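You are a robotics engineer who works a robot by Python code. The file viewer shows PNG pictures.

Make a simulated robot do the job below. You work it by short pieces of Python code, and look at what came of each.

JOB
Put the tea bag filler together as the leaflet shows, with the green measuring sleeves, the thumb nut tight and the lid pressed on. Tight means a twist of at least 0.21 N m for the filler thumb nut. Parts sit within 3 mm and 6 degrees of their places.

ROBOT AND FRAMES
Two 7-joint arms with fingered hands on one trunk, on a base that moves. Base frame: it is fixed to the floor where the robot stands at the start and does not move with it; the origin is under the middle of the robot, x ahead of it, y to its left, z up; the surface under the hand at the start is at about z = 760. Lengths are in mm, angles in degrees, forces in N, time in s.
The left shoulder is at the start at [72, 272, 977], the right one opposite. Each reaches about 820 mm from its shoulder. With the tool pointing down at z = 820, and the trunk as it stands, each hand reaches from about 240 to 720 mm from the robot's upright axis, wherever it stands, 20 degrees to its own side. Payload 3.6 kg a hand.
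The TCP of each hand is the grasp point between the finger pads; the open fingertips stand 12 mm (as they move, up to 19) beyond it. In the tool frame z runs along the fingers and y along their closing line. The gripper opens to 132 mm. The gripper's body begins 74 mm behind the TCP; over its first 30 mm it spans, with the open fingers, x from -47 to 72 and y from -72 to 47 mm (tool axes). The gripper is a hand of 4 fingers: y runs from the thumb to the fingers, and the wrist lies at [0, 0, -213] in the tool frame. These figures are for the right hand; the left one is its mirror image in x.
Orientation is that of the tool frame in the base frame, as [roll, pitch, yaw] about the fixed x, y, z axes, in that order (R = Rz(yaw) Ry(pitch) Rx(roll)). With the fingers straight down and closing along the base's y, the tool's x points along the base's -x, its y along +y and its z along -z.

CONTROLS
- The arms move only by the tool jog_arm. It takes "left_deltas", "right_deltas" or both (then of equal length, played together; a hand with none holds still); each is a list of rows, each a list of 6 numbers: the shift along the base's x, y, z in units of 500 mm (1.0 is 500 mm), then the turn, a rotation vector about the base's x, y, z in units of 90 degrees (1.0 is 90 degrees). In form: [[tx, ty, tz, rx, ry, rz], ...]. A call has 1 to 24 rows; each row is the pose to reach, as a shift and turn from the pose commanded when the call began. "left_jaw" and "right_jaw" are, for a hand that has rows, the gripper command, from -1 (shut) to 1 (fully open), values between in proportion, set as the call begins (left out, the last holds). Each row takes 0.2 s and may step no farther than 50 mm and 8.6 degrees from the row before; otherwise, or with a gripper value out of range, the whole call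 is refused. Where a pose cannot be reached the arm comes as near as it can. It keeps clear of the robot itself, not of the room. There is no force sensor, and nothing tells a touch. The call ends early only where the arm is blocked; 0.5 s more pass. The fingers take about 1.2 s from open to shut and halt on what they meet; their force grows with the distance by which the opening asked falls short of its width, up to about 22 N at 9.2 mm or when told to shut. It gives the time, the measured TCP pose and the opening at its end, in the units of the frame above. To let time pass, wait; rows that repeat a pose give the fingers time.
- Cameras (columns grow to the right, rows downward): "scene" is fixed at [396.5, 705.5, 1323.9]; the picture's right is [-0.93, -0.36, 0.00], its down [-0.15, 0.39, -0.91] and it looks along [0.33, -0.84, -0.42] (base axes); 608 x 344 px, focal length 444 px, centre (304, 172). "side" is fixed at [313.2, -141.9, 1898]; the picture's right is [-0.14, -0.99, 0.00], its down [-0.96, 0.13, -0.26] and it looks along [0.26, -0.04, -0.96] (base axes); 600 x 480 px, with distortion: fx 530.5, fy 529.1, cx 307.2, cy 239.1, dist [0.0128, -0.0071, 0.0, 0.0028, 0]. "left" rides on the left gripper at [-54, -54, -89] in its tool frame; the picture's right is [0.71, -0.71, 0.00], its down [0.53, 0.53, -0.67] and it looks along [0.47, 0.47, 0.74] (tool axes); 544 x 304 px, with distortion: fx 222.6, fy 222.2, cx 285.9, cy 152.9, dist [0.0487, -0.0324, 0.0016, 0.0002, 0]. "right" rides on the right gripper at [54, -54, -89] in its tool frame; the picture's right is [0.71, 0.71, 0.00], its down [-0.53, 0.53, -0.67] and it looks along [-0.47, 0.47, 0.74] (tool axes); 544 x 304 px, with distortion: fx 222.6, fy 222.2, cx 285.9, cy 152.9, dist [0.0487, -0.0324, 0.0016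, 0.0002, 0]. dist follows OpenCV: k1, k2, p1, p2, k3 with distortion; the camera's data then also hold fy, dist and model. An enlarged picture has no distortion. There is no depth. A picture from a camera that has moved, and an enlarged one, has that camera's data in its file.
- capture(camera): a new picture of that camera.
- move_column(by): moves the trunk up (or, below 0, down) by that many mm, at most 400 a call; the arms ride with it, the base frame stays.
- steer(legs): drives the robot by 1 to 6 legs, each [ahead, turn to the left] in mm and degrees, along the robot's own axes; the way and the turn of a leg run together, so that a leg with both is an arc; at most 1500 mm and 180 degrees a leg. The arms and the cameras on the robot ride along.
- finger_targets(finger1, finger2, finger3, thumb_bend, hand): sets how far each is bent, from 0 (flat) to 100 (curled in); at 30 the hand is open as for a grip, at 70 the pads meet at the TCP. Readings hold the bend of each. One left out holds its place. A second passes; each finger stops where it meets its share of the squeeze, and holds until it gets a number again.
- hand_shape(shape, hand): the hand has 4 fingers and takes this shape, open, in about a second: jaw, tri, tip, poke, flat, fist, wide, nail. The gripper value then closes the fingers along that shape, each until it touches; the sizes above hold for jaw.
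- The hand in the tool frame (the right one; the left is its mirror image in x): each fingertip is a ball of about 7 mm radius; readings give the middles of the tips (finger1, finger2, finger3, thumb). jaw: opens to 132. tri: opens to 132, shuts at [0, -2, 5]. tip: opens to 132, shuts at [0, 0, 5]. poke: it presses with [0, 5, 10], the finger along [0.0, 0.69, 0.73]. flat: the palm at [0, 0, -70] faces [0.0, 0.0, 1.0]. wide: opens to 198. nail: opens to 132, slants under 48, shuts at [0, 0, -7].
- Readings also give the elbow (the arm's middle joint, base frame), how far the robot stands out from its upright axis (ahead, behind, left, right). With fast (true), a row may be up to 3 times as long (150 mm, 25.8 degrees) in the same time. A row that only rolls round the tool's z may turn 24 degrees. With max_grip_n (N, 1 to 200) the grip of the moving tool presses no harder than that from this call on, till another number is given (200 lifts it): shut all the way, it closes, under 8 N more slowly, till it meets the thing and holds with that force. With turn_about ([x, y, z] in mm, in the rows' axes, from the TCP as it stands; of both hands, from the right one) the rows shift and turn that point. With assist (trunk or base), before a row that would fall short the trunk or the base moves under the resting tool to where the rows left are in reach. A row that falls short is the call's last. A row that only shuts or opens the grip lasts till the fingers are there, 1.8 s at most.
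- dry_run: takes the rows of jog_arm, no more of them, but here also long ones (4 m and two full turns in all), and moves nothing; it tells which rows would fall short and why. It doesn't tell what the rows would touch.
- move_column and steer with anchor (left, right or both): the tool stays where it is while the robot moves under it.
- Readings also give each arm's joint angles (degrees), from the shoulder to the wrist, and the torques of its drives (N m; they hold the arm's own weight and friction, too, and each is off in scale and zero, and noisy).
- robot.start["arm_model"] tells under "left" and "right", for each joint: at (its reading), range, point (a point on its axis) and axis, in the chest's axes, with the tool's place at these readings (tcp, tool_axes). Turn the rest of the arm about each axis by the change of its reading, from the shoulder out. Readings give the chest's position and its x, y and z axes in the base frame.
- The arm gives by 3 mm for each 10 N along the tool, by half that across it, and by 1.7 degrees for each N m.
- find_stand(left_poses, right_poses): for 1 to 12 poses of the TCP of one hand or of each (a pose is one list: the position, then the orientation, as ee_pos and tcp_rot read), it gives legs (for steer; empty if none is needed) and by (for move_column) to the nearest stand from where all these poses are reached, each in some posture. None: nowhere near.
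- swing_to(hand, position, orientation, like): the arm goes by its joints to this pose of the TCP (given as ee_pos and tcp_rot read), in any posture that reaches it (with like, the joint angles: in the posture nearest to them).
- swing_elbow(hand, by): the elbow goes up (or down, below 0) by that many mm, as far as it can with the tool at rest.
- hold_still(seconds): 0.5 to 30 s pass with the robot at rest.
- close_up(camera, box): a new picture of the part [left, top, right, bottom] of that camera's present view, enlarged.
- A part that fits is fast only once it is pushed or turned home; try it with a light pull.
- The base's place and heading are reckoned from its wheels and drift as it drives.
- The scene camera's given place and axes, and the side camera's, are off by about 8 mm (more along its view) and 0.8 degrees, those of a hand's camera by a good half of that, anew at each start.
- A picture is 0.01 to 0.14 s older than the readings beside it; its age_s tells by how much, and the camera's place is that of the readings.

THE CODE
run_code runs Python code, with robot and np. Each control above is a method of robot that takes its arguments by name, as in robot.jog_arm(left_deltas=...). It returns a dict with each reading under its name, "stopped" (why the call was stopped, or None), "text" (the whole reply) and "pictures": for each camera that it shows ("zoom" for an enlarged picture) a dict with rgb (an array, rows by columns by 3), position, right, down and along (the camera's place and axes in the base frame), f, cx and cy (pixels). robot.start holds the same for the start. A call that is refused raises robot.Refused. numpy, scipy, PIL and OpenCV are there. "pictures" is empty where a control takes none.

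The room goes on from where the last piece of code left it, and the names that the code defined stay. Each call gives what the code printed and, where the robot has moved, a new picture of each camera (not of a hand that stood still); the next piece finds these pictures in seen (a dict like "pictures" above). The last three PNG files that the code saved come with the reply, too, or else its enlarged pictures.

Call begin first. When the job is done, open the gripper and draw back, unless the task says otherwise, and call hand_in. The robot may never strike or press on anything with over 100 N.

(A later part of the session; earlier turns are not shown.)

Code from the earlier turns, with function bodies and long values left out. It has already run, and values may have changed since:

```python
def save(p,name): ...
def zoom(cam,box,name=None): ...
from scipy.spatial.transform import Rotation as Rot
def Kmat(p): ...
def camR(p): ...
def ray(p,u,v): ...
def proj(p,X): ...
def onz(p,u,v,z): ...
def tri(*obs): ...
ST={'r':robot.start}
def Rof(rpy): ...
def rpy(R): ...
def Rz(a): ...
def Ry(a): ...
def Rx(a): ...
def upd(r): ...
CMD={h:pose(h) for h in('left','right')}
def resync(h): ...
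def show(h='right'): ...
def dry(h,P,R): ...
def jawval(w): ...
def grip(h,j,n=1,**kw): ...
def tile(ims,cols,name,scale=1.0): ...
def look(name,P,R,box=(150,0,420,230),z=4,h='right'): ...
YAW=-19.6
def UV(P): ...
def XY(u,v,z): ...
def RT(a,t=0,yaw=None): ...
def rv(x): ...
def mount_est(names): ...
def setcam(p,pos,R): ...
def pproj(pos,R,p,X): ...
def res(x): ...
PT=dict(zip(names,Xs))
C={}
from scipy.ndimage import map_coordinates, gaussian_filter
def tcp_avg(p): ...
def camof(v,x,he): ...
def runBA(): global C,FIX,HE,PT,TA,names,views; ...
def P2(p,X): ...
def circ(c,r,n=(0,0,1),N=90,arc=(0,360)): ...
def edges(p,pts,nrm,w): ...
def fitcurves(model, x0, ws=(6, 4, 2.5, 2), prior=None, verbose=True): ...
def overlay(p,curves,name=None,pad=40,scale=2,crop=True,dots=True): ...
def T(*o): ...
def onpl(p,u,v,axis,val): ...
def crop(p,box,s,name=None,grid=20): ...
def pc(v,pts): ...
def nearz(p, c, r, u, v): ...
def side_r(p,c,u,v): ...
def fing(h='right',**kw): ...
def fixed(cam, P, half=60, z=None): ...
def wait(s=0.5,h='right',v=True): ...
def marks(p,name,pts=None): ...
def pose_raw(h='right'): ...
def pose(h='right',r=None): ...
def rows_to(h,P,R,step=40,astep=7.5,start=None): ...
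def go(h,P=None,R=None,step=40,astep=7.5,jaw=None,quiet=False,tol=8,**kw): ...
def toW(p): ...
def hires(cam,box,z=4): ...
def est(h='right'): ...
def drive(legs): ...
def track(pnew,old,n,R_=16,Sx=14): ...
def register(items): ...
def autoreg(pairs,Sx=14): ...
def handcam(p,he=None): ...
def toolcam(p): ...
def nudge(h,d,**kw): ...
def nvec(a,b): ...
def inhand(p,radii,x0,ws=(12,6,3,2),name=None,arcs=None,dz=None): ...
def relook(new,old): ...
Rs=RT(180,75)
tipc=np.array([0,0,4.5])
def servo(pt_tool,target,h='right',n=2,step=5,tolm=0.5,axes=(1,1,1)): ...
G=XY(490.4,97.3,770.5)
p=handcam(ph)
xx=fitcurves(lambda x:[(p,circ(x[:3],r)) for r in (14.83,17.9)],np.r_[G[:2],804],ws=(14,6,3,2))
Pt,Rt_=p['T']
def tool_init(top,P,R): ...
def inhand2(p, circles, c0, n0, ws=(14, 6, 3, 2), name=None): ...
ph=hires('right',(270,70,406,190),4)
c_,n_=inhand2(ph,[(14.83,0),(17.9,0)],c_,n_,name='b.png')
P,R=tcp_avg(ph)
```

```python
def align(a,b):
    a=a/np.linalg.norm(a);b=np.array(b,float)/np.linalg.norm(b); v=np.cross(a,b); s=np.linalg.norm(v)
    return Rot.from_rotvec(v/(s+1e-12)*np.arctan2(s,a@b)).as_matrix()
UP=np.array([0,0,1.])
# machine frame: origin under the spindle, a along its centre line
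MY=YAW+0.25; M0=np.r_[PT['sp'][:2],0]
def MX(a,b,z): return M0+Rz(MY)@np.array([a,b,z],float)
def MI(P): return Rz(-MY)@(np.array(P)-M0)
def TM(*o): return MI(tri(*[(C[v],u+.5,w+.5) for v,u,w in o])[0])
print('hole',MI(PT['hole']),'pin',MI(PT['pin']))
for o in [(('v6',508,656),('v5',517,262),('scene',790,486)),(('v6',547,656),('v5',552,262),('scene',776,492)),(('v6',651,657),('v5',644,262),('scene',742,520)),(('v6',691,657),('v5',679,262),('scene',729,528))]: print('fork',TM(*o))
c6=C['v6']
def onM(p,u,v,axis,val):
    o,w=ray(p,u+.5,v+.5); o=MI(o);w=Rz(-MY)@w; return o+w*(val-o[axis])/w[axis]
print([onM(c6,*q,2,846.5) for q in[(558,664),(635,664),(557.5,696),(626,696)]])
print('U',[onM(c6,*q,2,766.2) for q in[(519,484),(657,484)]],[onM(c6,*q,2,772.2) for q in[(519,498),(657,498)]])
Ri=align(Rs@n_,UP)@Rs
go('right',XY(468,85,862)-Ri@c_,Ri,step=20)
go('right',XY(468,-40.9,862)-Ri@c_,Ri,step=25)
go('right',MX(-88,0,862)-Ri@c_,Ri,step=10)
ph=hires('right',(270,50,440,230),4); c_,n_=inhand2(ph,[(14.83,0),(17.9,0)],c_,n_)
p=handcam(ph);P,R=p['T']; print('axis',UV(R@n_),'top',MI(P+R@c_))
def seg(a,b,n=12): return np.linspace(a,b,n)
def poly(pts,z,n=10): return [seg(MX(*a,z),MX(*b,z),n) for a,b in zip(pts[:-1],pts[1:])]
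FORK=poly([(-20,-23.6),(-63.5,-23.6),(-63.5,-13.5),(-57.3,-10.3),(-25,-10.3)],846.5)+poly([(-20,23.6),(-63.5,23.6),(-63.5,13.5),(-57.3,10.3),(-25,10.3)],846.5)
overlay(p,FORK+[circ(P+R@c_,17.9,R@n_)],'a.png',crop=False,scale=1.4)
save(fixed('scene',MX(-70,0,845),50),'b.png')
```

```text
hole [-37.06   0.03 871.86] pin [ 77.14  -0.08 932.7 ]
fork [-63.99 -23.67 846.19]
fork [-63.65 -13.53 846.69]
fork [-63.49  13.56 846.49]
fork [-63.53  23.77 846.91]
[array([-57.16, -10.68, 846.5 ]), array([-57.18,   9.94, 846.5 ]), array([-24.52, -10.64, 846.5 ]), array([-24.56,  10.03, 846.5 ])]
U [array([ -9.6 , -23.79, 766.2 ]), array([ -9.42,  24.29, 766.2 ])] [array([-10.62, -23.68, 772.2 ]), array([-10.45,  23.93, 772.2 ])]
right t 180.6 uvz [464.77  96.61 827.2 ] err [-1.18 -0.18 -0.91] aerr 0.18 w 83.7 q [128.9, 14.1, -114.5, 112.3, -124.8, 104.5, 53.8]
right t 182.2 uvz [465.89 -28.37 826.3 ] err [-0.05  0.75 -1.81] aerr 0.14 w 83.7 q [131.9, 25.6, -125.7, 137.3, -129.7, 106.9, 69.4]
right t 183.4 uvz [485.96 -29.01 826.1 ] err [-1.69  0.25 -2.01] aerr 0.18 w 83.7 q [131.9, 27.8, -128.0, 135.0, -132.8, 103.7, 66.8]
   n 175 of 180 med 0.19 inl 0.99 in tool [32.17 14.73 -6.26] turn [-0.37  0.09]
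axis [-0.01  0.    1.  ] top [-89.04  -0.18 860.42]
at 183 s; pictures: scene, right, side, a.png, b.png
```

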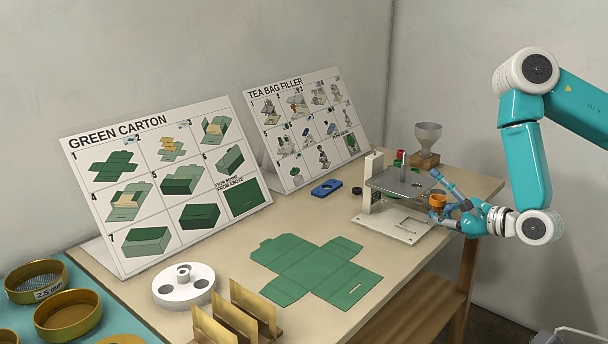

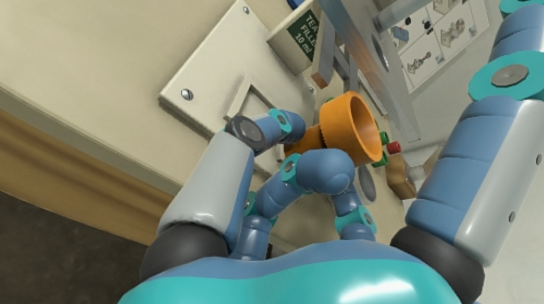

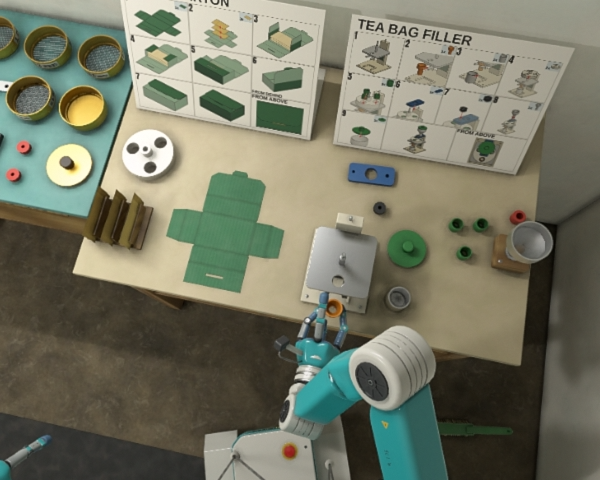

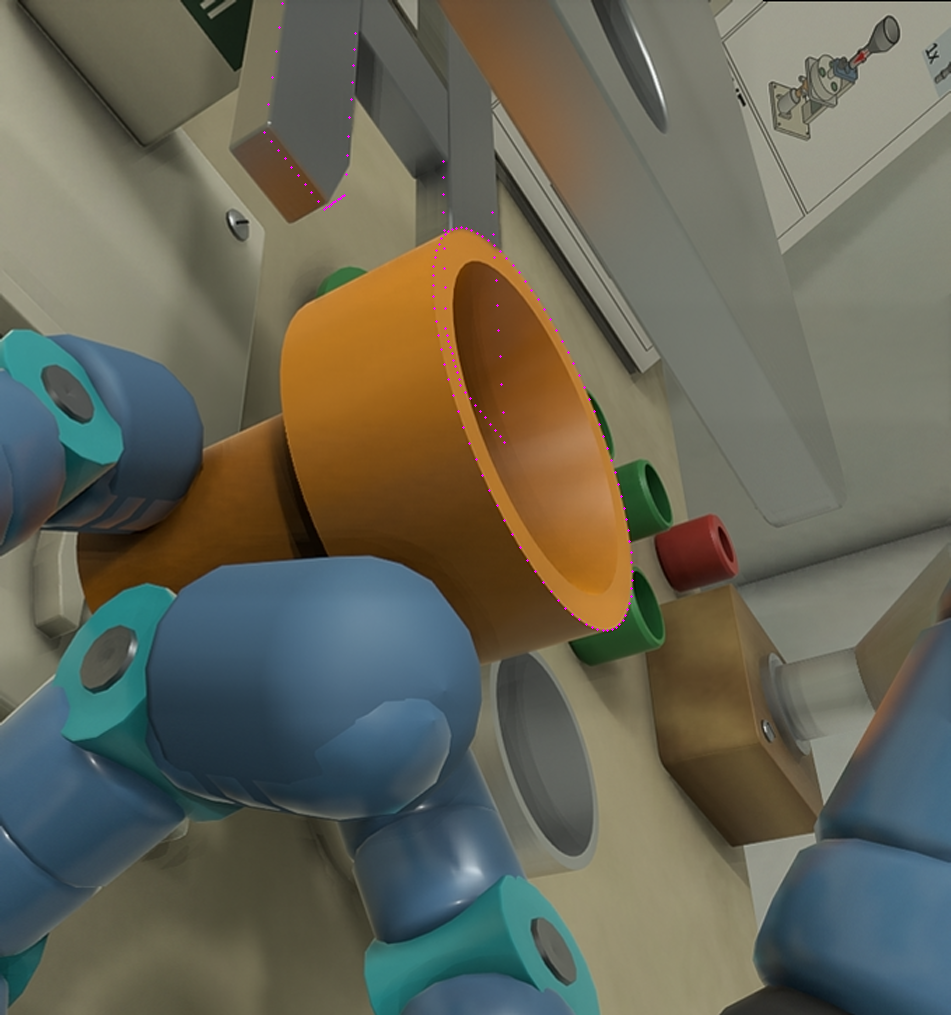

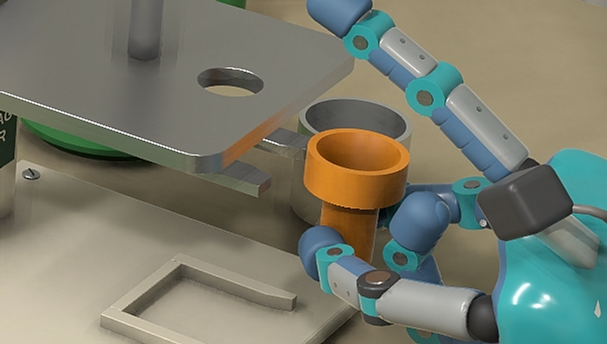

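```python
def chk_spout(name='a.png'):
    global c_,n_
    ph=hires('right',(270,60,420,220),4); c_,n_=inhand2(ph,[(14.83,0),(17.9,0)],c_,n_,ws=(8,4,2,2))
    p=handcam(ph);P,R=p['T']; print('axis',UV(R@n_),'top',MI(P+R@c_))
    overlay(p,FORK+[circ(P+R@c_,17.9,R@n_)],name,crop=False,scale=1.2)
    q=fixed('scene',MX(-60,0,845),40); overlay(q,[circ(P+R@c_,17.9,R@n_,N=30)],'b.png',crop=False,scale=1.5)
    return MI(P+R@c_)
nudge('right',[0,0,1.8],step=3)
servo(c_,MX(-84,0,862.1))
nudge('right',MX(12,0,0)-M0,step=2.5)
chk_spout()
```

```text
right t 184.1 uvz [486.43 -30.65 827.9 ] err [-1.22 -1.38 -2.01] aerr 0.14 w 83.7 q [132.2, 28.0, -127.9, 135.4, -132.7, 103.7, 66.7]
servo at [493.52 -43.61 861.55] target [493.7  -41.04 862.1 ]
right t 186.7 uvz [505.09 -30.63 827.  ] err [ 0.62  0.09 -1.53] aerr 0.22 w 83.7 q [131.9, 29.6, -129.9, 133.2, -135.4, 101.1, 64.7]
   n 99 of 180 med 0.50 inl 0.69 in tool [32.55 13.05 -8.86] turn [-2.12 -1.39]
axis [-0.04 -0.03  1.  ] top [-74.52   0.57 861.53]
at 187 s; pictures: scene, right, side, a.png, b.png
```

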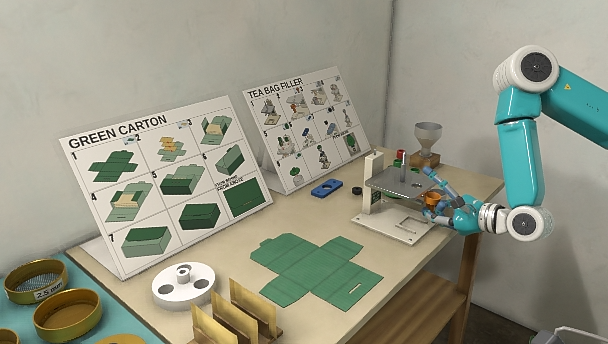

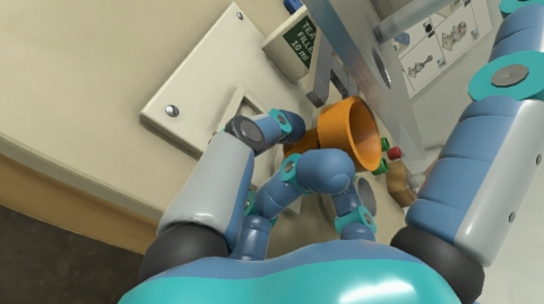

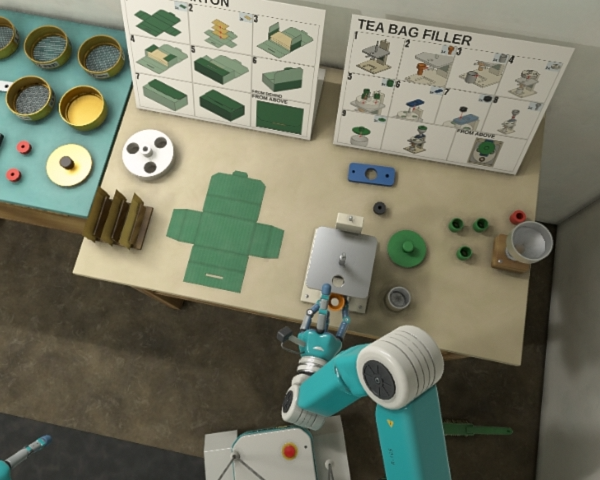

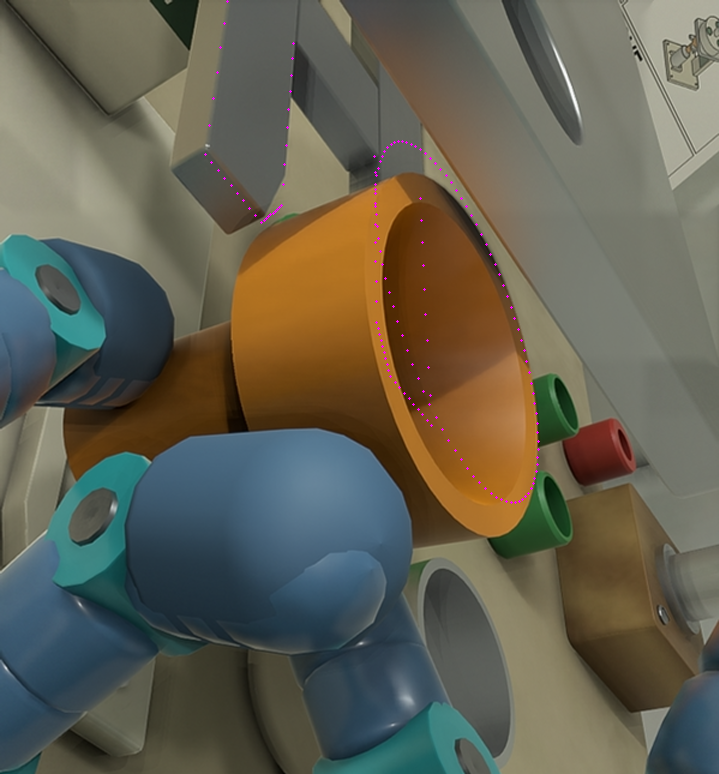

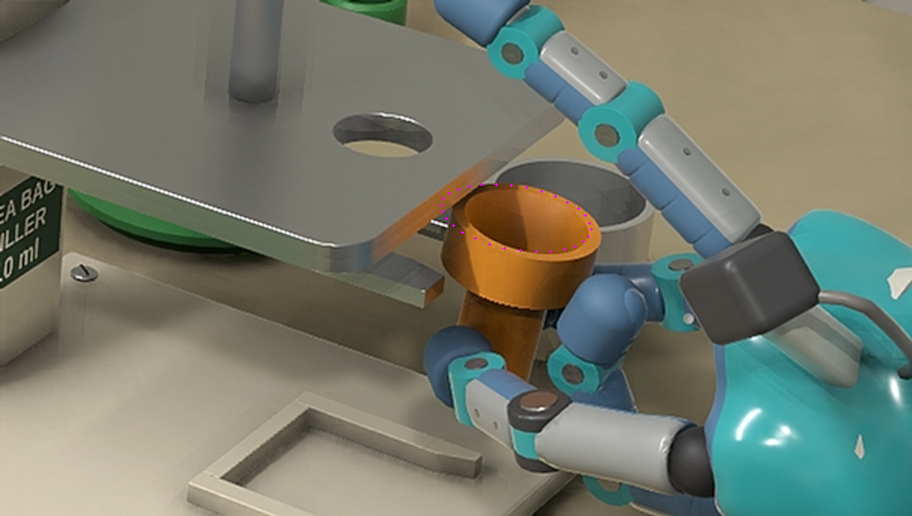

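```python
ph=hires('right',(270,60,420,220),4); p=handcam(ph);P,R=p['T']
piv=c_-n_*33.8
best=None
for ang in (6,9,12,15):
    nn=R.T@(Rz(MY)@Ry(-ang)@UP); piv=np.array([0.,11.5,3.0])
    cc,nn=inhand2(ph,[(14.83,0),(17.9,0)],piv+nn*33.8,nn,ws=(20,12,6,3,2))
    print(ang,'axis',Rz(-MY)@R@nn,'top',MI(P+R@cc))
    if ang==12: best=(cc,nn)
cc,nn=best
overlay(p,FORK+[circ(P+R@cc,17.9,R@nn),circ(P+R@(cc-14*nn),17.9,R@nn)],'a.png',crop=False,scale=1.4)
q=fixed('scene',MX(-60,0,845),40); overlay(q,[circ(P+R@cc,17.9,R@nn,N=30)],'b.png',crop=False,scale=2)
print(ST['r']['right_fingertips'])
```

```text
n 172 of 180 med 0.13 inl 0.99 in tool [ 30.51  14.96 -10.25] turn [-1.77  0.18]
6 axis [-0.13 -0.01  0.99] top [-76.35  -1.47 860.04]
   n 172 of 180 med 0.23 inl 0.99 in tool [ 30.52  14.95 -10.25] turn [ 1.1  -0.69]
9 axis [-0.13 -0.01  0.99] top [-76.36  -1.46 860.05]
   n 172 of 180 med 0.22 inl 0.99 in tool [ 30.52  14.95 -10.25] turn [ 3.94 -1.65]
12 axis [-0.13 -0.01  0.99] top [-76.36  -1.47 860.05]
   n 127 of 180 med 0.50 inl 0.78 in tool [ 31.9    9.34 -19.06] turn [ 8.02 -4.25]
15 axis [-0.11 -0.02  0.99] top [-84.55   4.49 862.95]
[[98.3, 0.7, -10.9], [0.5, 24.9, 9.9], [16.6, -0.5, -39.1], [0.0, -2.6, 3.0]]
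at 187 s; pictures: a.png, b.png
```

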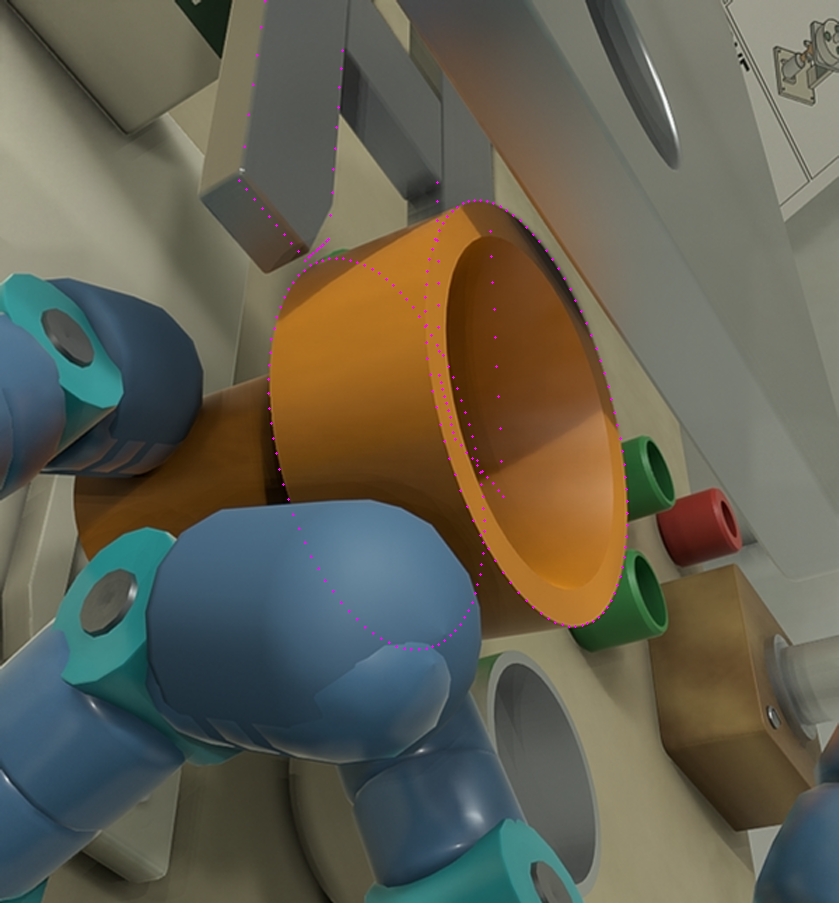

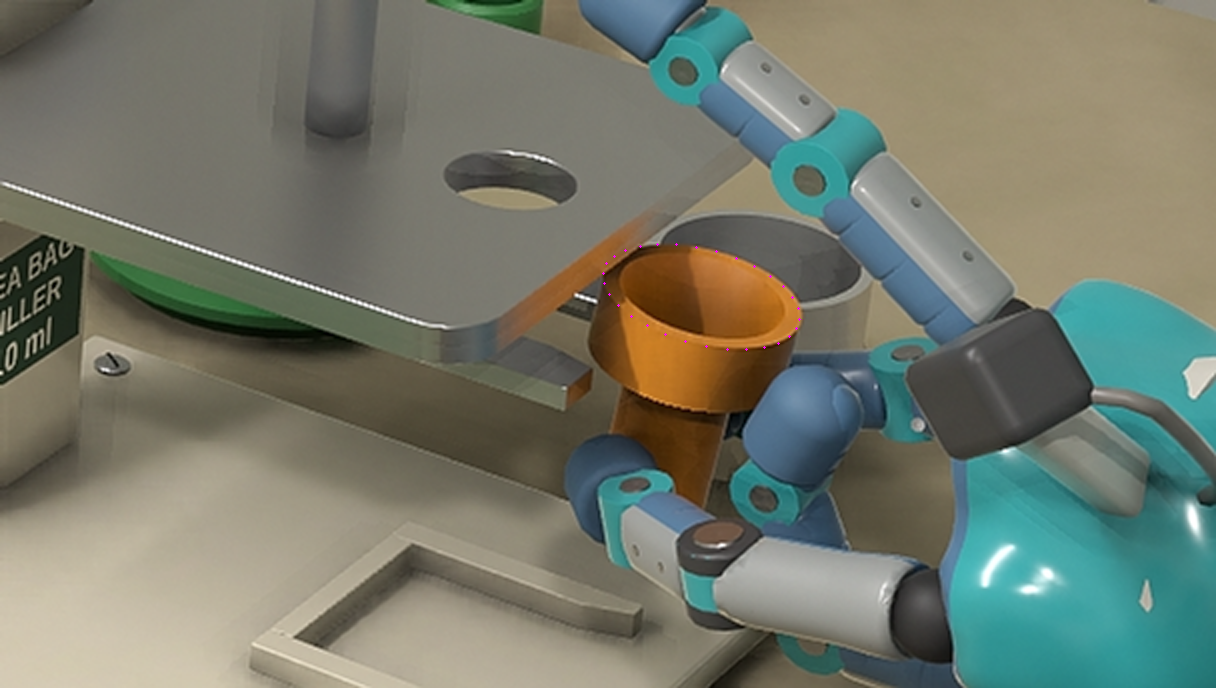

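```python
c_,n_=best
nudge('right',MX(-10,0,1)-M0,step=3)
ph=hires('right',(270,60,420,220),4); c_,n_=inhand2(ph,[(14.83,0),(17.9,0)],c_,n_,ws=(12,6,3,2))
P,R=tcp_avg(ph); dR=align(R@n_,Rz(MY)@Ry(0.5)@UP); print(Rot.from_matrix(dR).as_rotvec(degrees=True))
Pc,Rc=CMD['right']; piv=Pc+Rc@c_
go('right',piv-dR@Rc@c_+[0,0,1.0],dR@Rc,step=3,astep=2)
def chk_spout(name='a.png'):
    global c_,n_
    ph=hires('right',(270,60,420,220),4); c_,n_=inhand2(ph,[(14.83,0),(17.9,0)],c_,n_,ws=(12,6,3,2))
    p=handcam(ph);P,R=p['T']; print('axis',Rz(-MY)@R@n_,'top',MI(P+R@c_))
    overlay(p,FORK+[circ(P+R@c_,17.9,R@n_)],name,crop=False,scale=1.2)
    q=fixed('scene',MX(-60,0,845),35); q2=fixed('side',MX(-60,0,845),35); nn=R@n_; c0=P+R@c_
    x=fitcurves(lambda x:[(k,circ(x,r,nn)) for k in(q,q2) for r in(14.83,17.9)],c0,ws=(5,3,2,2),prior=lambda x:(x-c0)/2); print('fixed cams top',MI(x))
    tile([overlay(k,[circ(x,17.9,nn,N=30)],crop=False,scale=1.3) for k in(q,q2)],2,'b.png')
    return MI(x)
top=chk_spout()
```

```text
right t 187.8 uvz [494.03 -31.14 828.6 ] err [-0.44 -0.38 -0.93] aerr 0.20 w 83.7 q [131.9, 29.0, -128.7, 134.6, -134.1, 102.8, 65.7]
   n 95 of 180 med 0.46 inl 0.79 in tool [30.58 16.98 -8.89] turn [ 1.91 -1.5 ]
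[0.85 6.02 0.01]
right t 188.9 uvz [489.59 -32.08 828.5 ] err [-1.41 -0.61 -1.78] aerr 0.51 w 83.7 q [134.1, 32.5, -126.9, 135.6, -131.2, 96.8, 60.9]
   n 102 of 180 med 0.58 inl 0.65 in tool [31.22 17.37 -8.41] turn [2.67 1.67]
axis [0.04 0.04 1.  ] top [-84.62  -4.88 862.23]
   n 248 of 360 med 0.77 inl 0.59 fixed cams top [-84.96  -3.99 862.43]
at 189 s; pictures: scene, right, side, a.png, b.png
```

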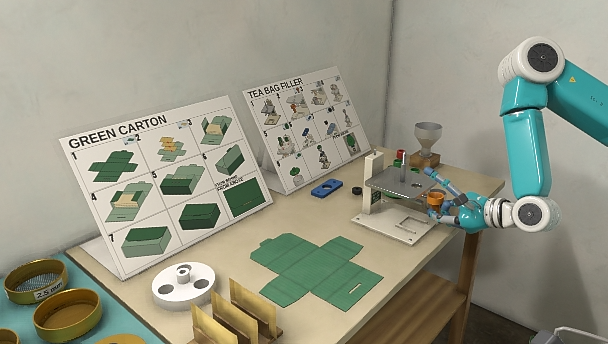

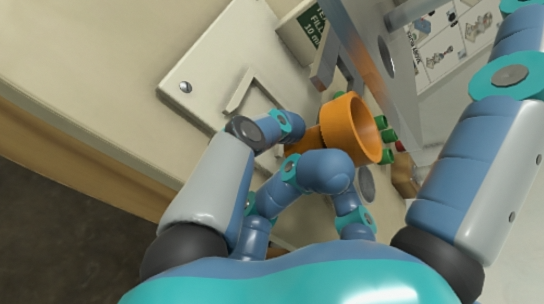

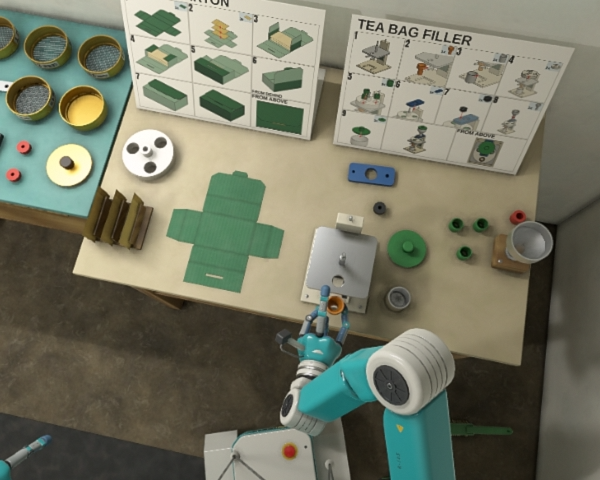

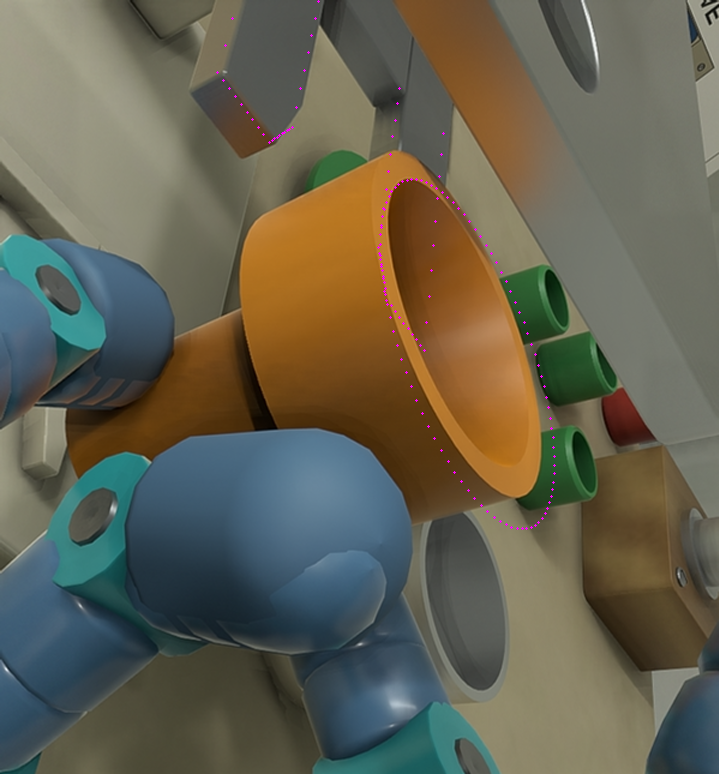

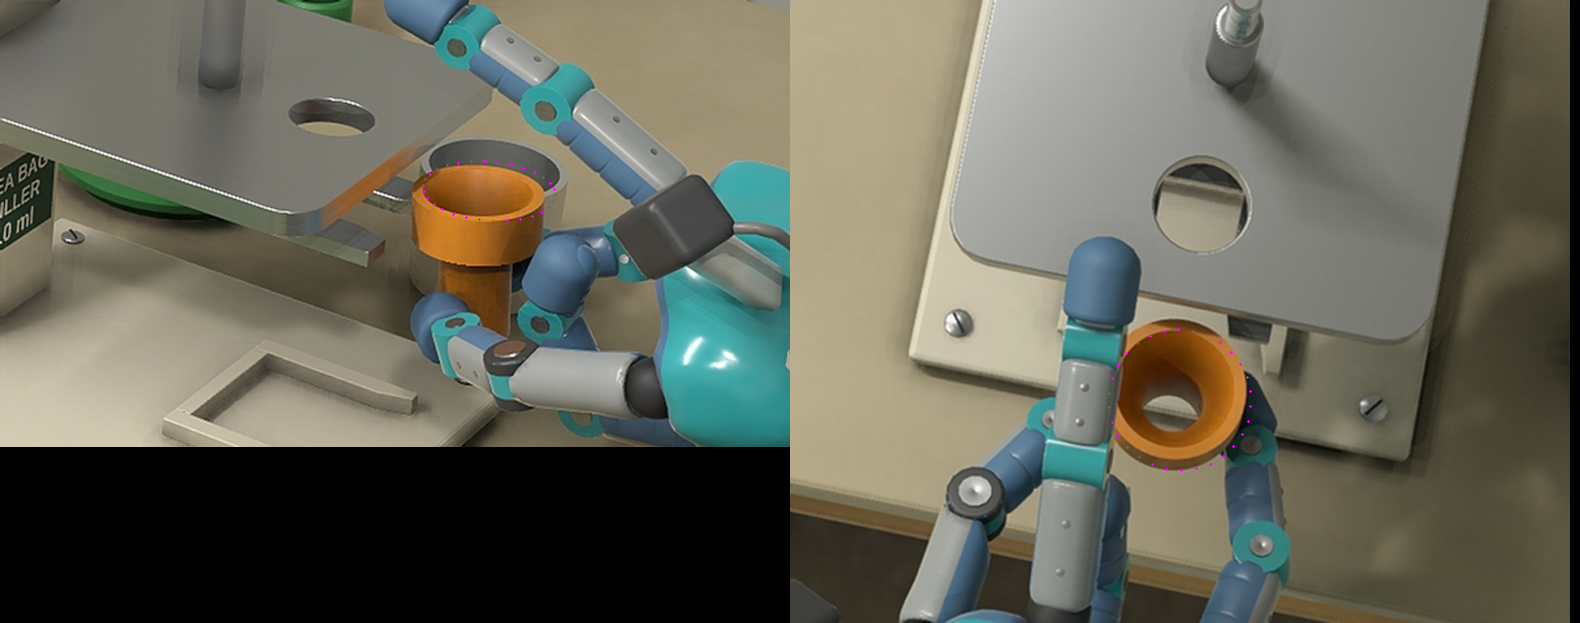

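```python
def score(model,x):
    s=0;n=0
    for p,X in model(x):
        q=P2(p,X); t=np.gradient(q,axis=0); t/=np.linalg.norm(t,axis=1)[:,None]+1e-9; nn=np.c_[t[:,1],-t[:,0]]
        e,ok,g=edges(p,q,nn,2.5); d=abs(((e-q)*nn).sum(1)); s+=(ok*np.exp(-(d/0.9)**2)*np.minimum(g,12)/12).sum(); n+=len(q)
    return s/n
RNG=np.random.default_rng(0)
def fitbest(model,x0,sd,n=25,ws=(12,6,3,2),prior=None):
    out=[]
    for i in range(n):
        xi=np.array(x0,float)+(RNG.normal(size=len(x0))*np.array(sd) if i else 0)
        try: x=fitcurves(model,xi,ws=ws,prior=prior,verbose=False); out.append((score(model,x),x))
        except Exception as e: pass
    out.sort(key=lambda a:-a[0]); print('   score %.2f'%out[0][0],'hits',sum(a[0]>out[0][0]-.02 for a in out),end=' ')
    return fitcurves(model,out[0][1],ws=(2,2),prior=prior,verbose=False)
def inhand2(p,circles,c0,n0,name=None,sd=(2,2,2,2,2),n=20,ws=(12,6,3,2),tiltprior=None):
    q=toolcam(p); q['sm']=p.setdefault('sm',gaussian_filter(np.sqrt(p['rgb'].astype(np.float32)+4)*16,(0.8,0.8,0)))
    n0=n0/np.linalg.norm(n0); a=np.cross(n0,[0.3,1,0.2]); a/=np.linalg.norm(a); b=np.cross(n0,a)
    def N(x): n=n0+a*x[3]/57.3+b*x[4]/57.3; return n/np.linalg.norm(n)
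    mod=lambda x:[(q,circ(x[:3]+c[1]*N(x),c[0],N(x))) for c in circles]
    x=fitbest(mod,np.r_[c0,0,0],sd,n=n,ws=ws,prior=(None if tiltprior is None else lambda x:x[3:]/tiltprior)); print('in tool',x[:3],'n',N(x))
    if name: overlay(q,[c for _,c in mod(x)],name,crop=False,scale=1.3)
    return x[:3],N(x)
def chk_spout(name='a.png',fx=True):
    global c_,n_
    ph=hires('right',(270,60,420,220),4); c_,n_=inhand2(ph,[(14.83,0),(17.9,0)],c_,n_,n=30)
    p=handcam(ph);P,R=p['T']; print('axis',(Rz(-MY)@R@n_*57.3),'top',MI(P+R@c_))
    overlay(p,FORK+[circ(P+R@c_,17.9,R@n_)],name,crop=False,scale=1.2)
    q=fixed('scene',MX(-60,0,845),35); q2=fixed('side',MX(-60,0,845),35); nn=R@n_; c0=P+R@c_; x=c0
    if fx: x=fitbest(lambda x:[(k,circ(x,r,nn)) for k in(q,q2) for r in(14.83,17.9)],c0,(1,1,1),n=8,ws=(4,2,2),prior=lambda x:(x-c0)/2); print('fixed cams top',MI(x))
    tile([overlay(k,[circ(x,17.9,nn,N=30)],crop=False,scale=1.3) for k in(q,q2)],2,'b.png')
    return MI(x)
c_=np.array([31.8,14.7,-7]); top=chk_spout()
```

```text
score 0.85 hits 8 in tool [32.   14.8  -6.73] n [ 0.96  0.09 -0.26]
axis [ 4.59  1.29 57.1 ] top [-82.8   -2.29 862.11]
   score 0.73 hits 8 fixed cams top [-82.42  -2.29 861.66]
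at 189 s; pictures: a.png, b.png
```

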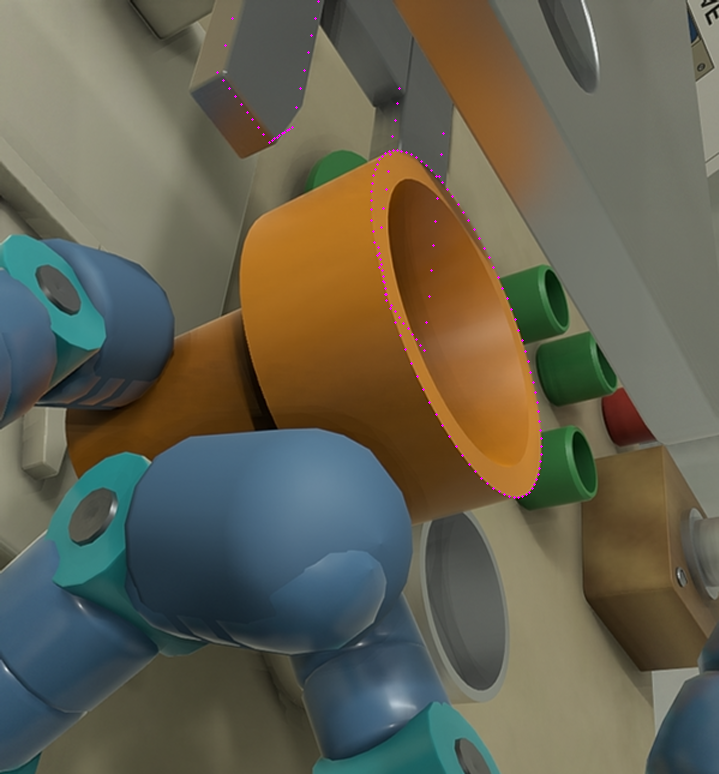

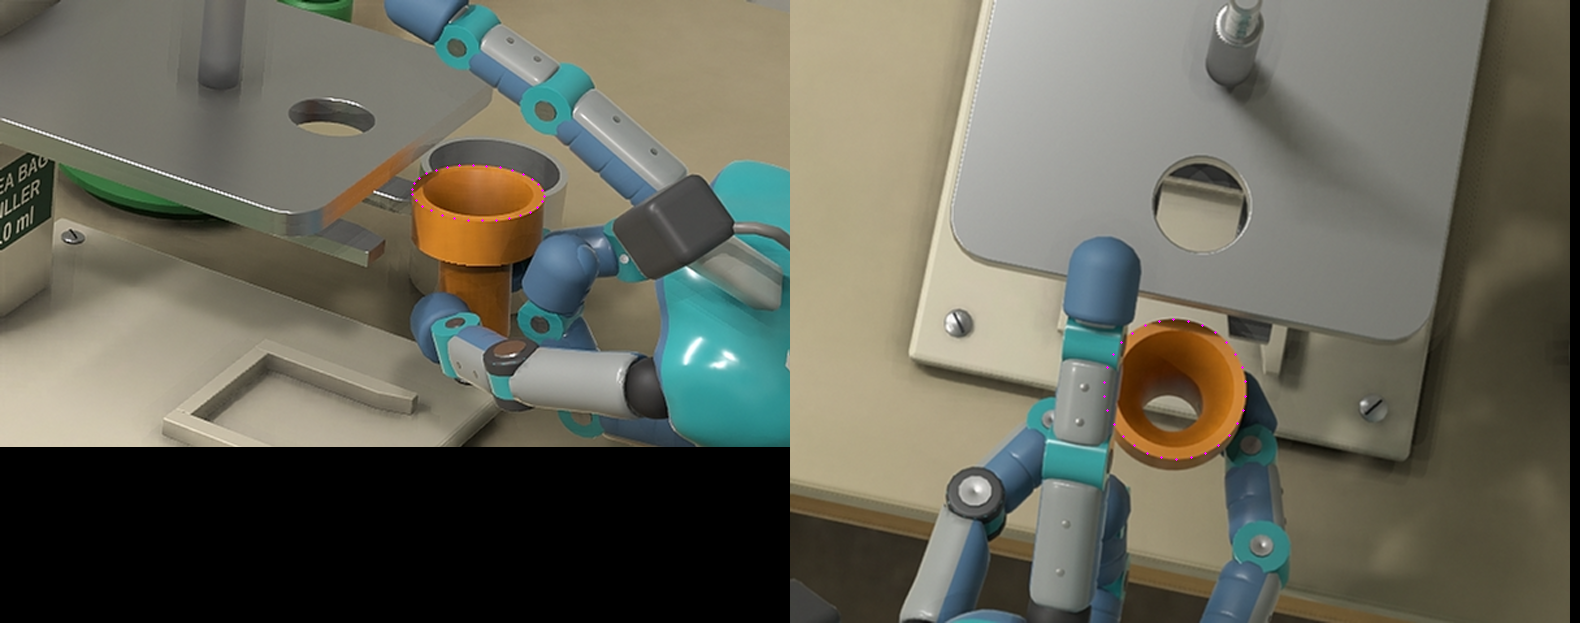

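```python
def correct(h,c_tool,n_tool,dpos,ntarget=UP,step=3,Rnow=None):
    R=est(h)[1] if Rnow is None else Rnow
    dR=align(R@n_tool,ntarget) if n_tool is not None else np.eye(3)
    Pc,Rc=CMD[h]; piv=Pc+Rc@c_tool
    return go(h,piv-dR@Rc@c_tool+dpos,dR@Rc,step=step,astep=2)
def dM(a,b,z): return Rz(MY)@np.array([a,b,z],float)
correct('right',c_,n_,dM(-0.5,2.3,1.1)); wait(0.5,v=False)
top=chk_spout()
```

```text
right t 189.9 uvz [492.14 -30.01 830.4 ] err [-1.05 -1.61 -0.99] aerr 0.31 w 83.7 q [132.4, 29.3, -128.4, 134.6, -133.4, 101.0, 65.2]
   score 0.84 hits 5 in tool [31.92 14.86 -6.89] n [ 0.96  0.09 -0.26]
axis [-0.16 -0.05 57.3 ] top [-83.9   -0.28 863.64]
   score 0.73 hits 6 fixed cams top [-83.14  -0.52 862.75]
at 190 s; pictures: scene, right, side, a.png, b.png
```

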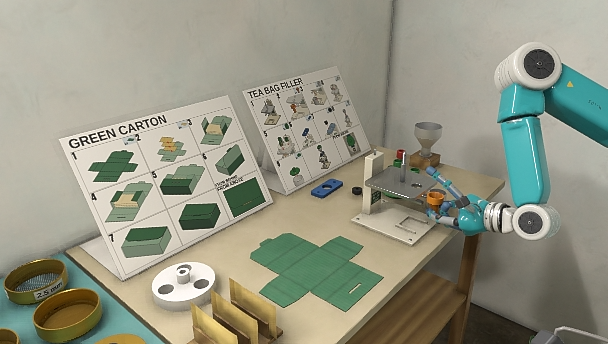

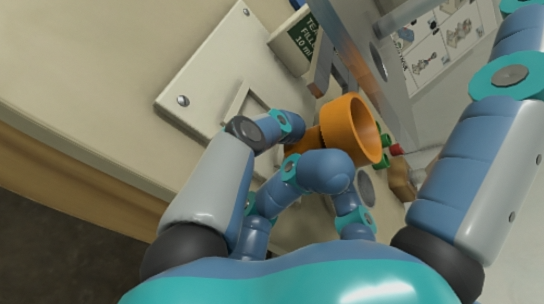

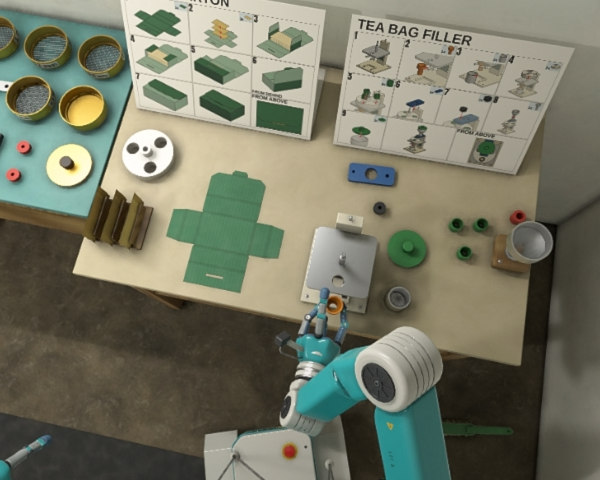

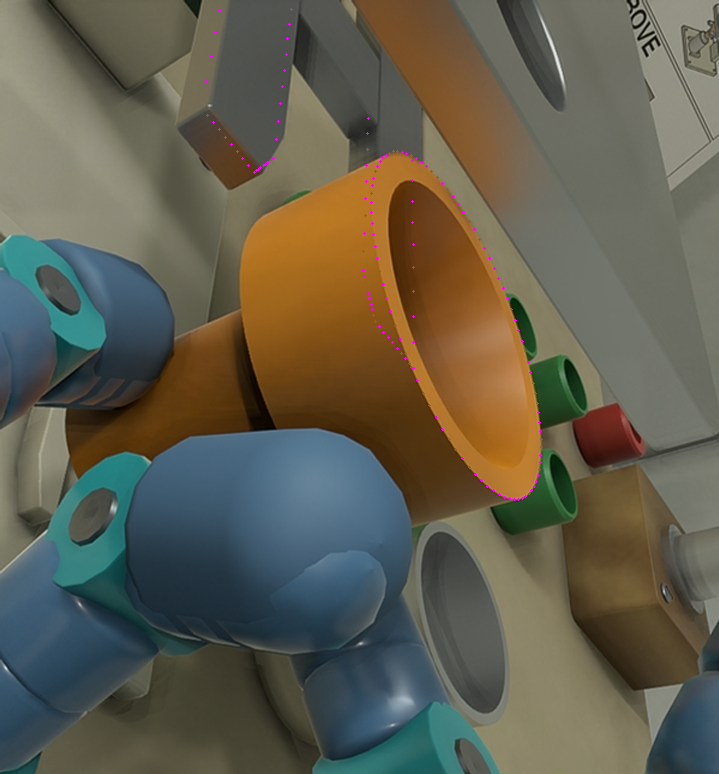

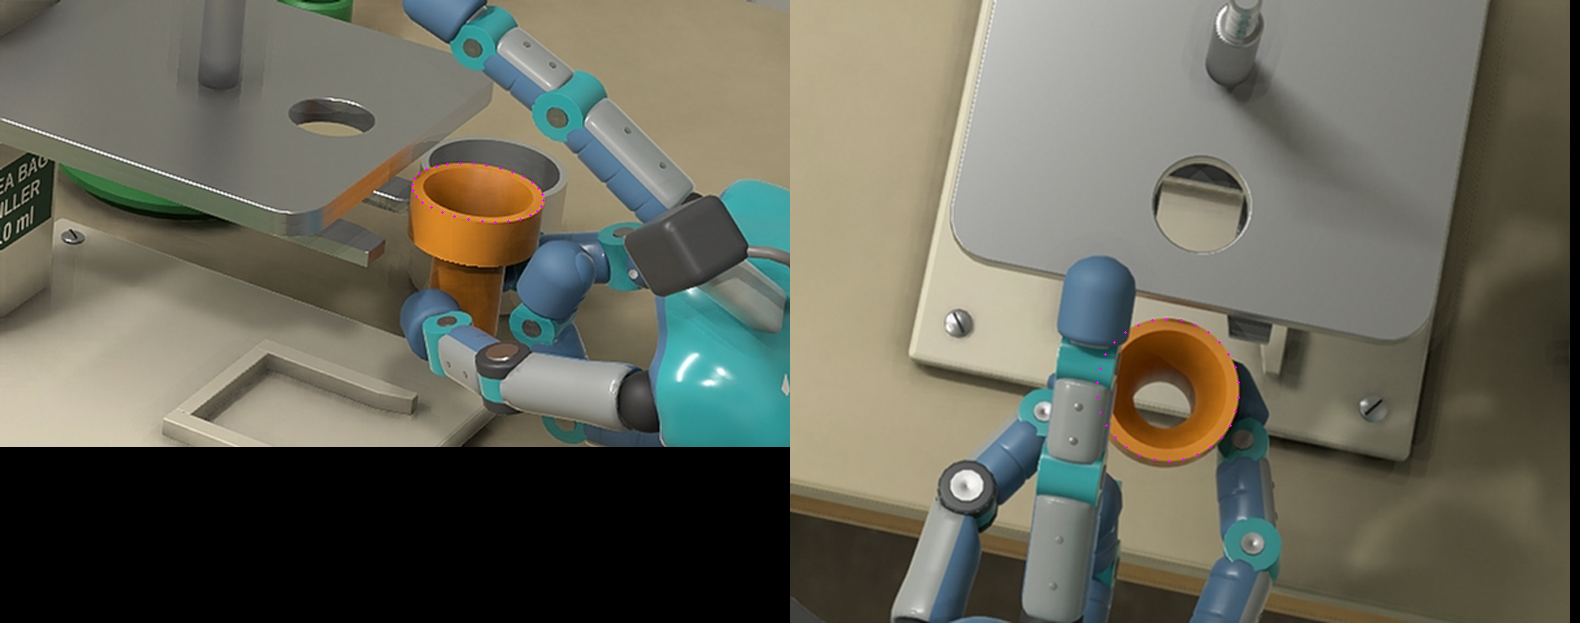

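```python
nudge('right',dM(12,0.3,0),step=2); wait(0.5,v=False)
top=chk_spout()
```

```text
right t 192.2 uvz [504.14 -27.36 830.1 ] err [-1.05  0.69 -1.29] aerr 0.31 w 83.7 q [132.4, 30.2, -129.4, 133.0, -134.9, 99.2, 63.7]
   score 0.73 hits 4 in tool [31.91 14.91 -6.87] n [ 0.96  0.09 -0.26]
axis [-0.17 -0.1  57.3 ] top [-72.06   1.3  864.01]
   score 0.55 hits 3 fixed cams top [-71.87   0.44 862.52]
at 193 s; pictures: scene, right, side, a.png, b.png
```

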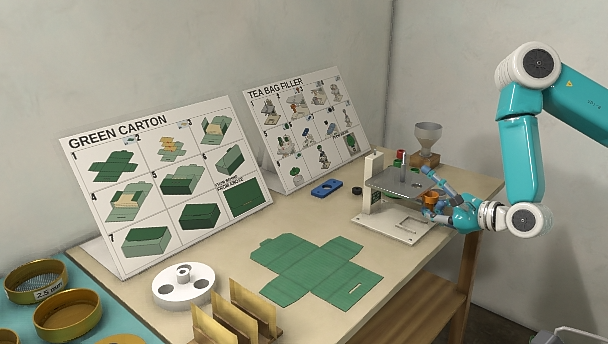

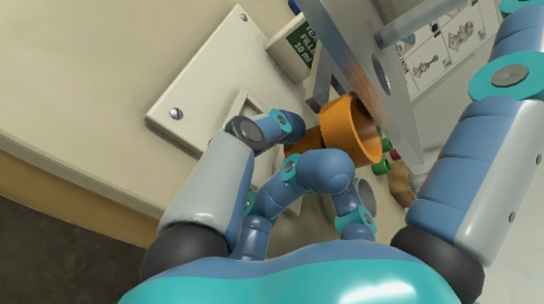

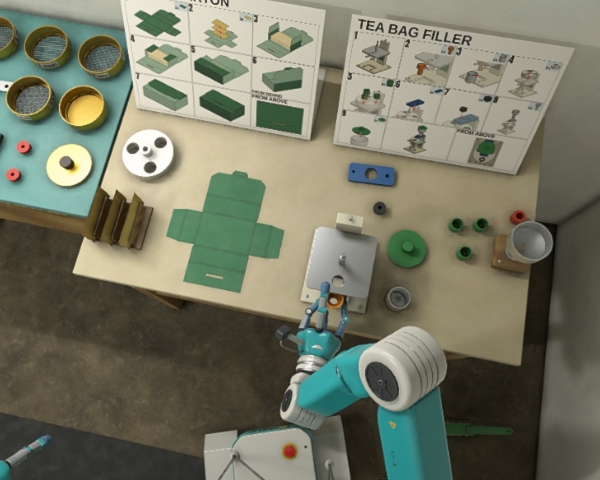

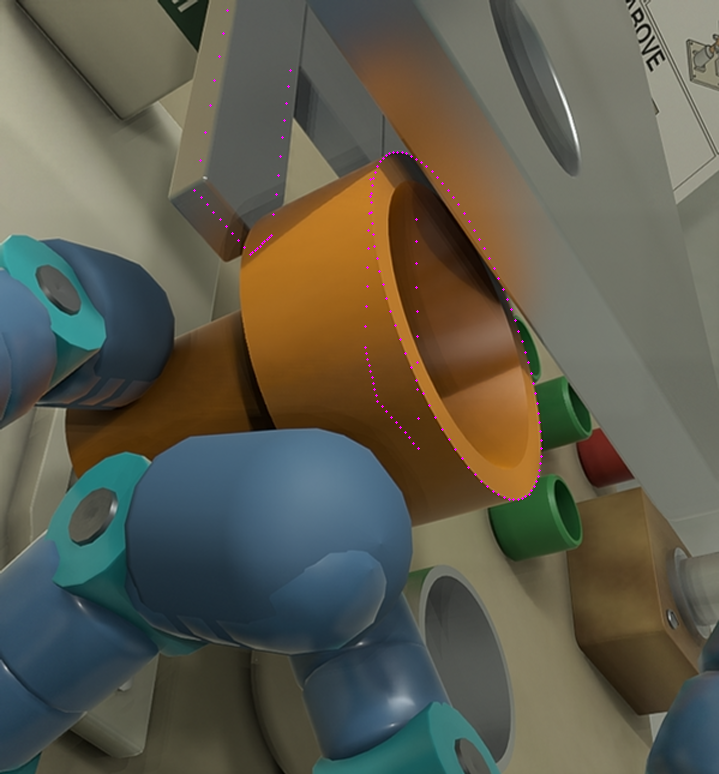

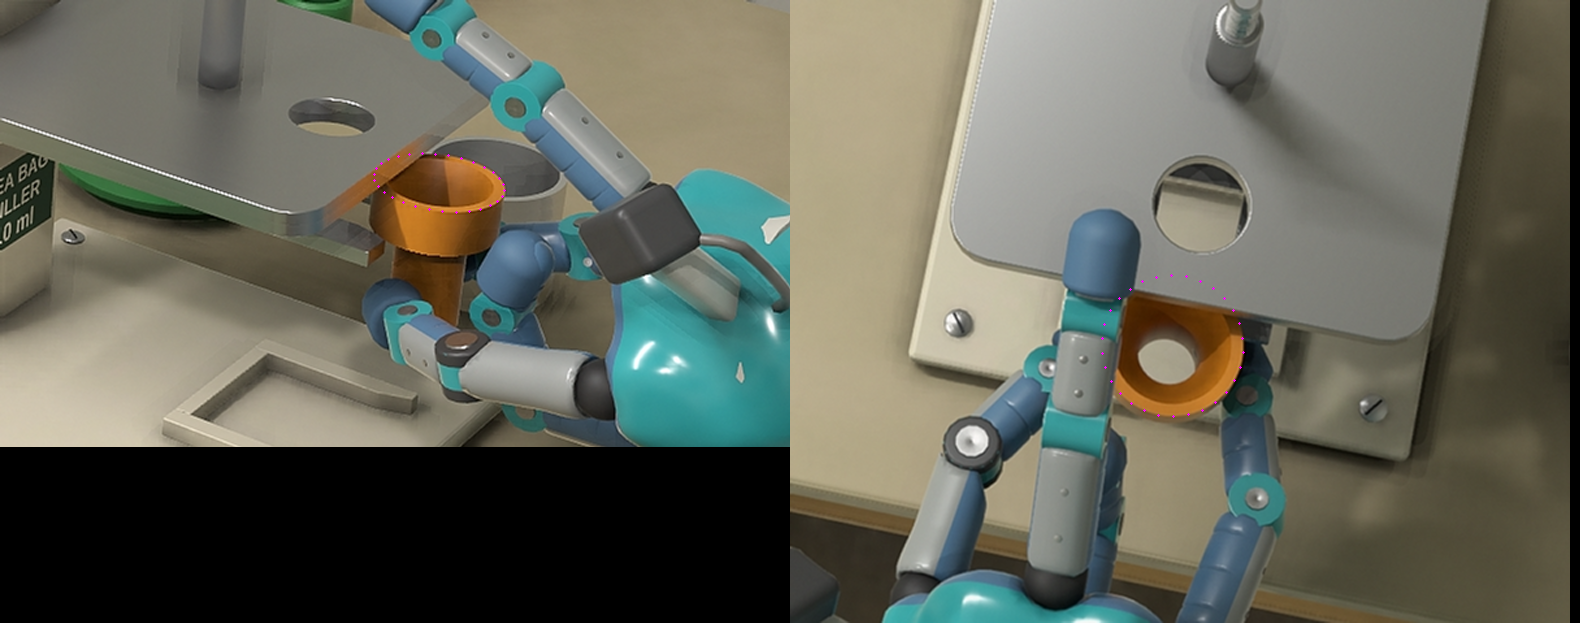

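```python
nudge('right',dM(7,-0.4,0),step=2,quiet=True)
nudge('right',dM(12,-0.2,-1.1),step=2); wait(0.5)
ph=hires('right',(270,60,420,220),4); p=handcam(ph);P,R=p['T']; print('top (if unchanged in hand)',MI(P+R@c_))
overlay(p,FORK+[circ(P+R@c_,17.9,R@n_),circ(P+R@(c_-14*n_),17.9,R@n_)],'a.png',crop=False,scale=1.2)
tile([overlay(fixed(k,MX(-50,0,845),35),[circ(P+R@c_,17.9,R@n_,N=30)],crop=False,scale=1.3) for k in('scene','side')],2,'b.png')
```

```text
right t 195.5 uvz [524.41 -28.89 828.4 ] err [ 0.22 -0.32 -1.89] aerr 0.31 w 83.7 q [132.1, 32.0, -131.1, 130.7, -137.3, 96.4, 61.6]
w 83.7 bend [4.0, 57.0, 100.0, 79.0] tips [[98.3, 0.7, -10.9], [0.5, 24.9, 9.9], [16.6, -0.5, -39.1], [0.0, -2.6, 3.0]]
top (if unchanged in hand) [-52.24   0.13 862.36]
at 196 s; pictures: scene, right, side, a.png, b.png
```

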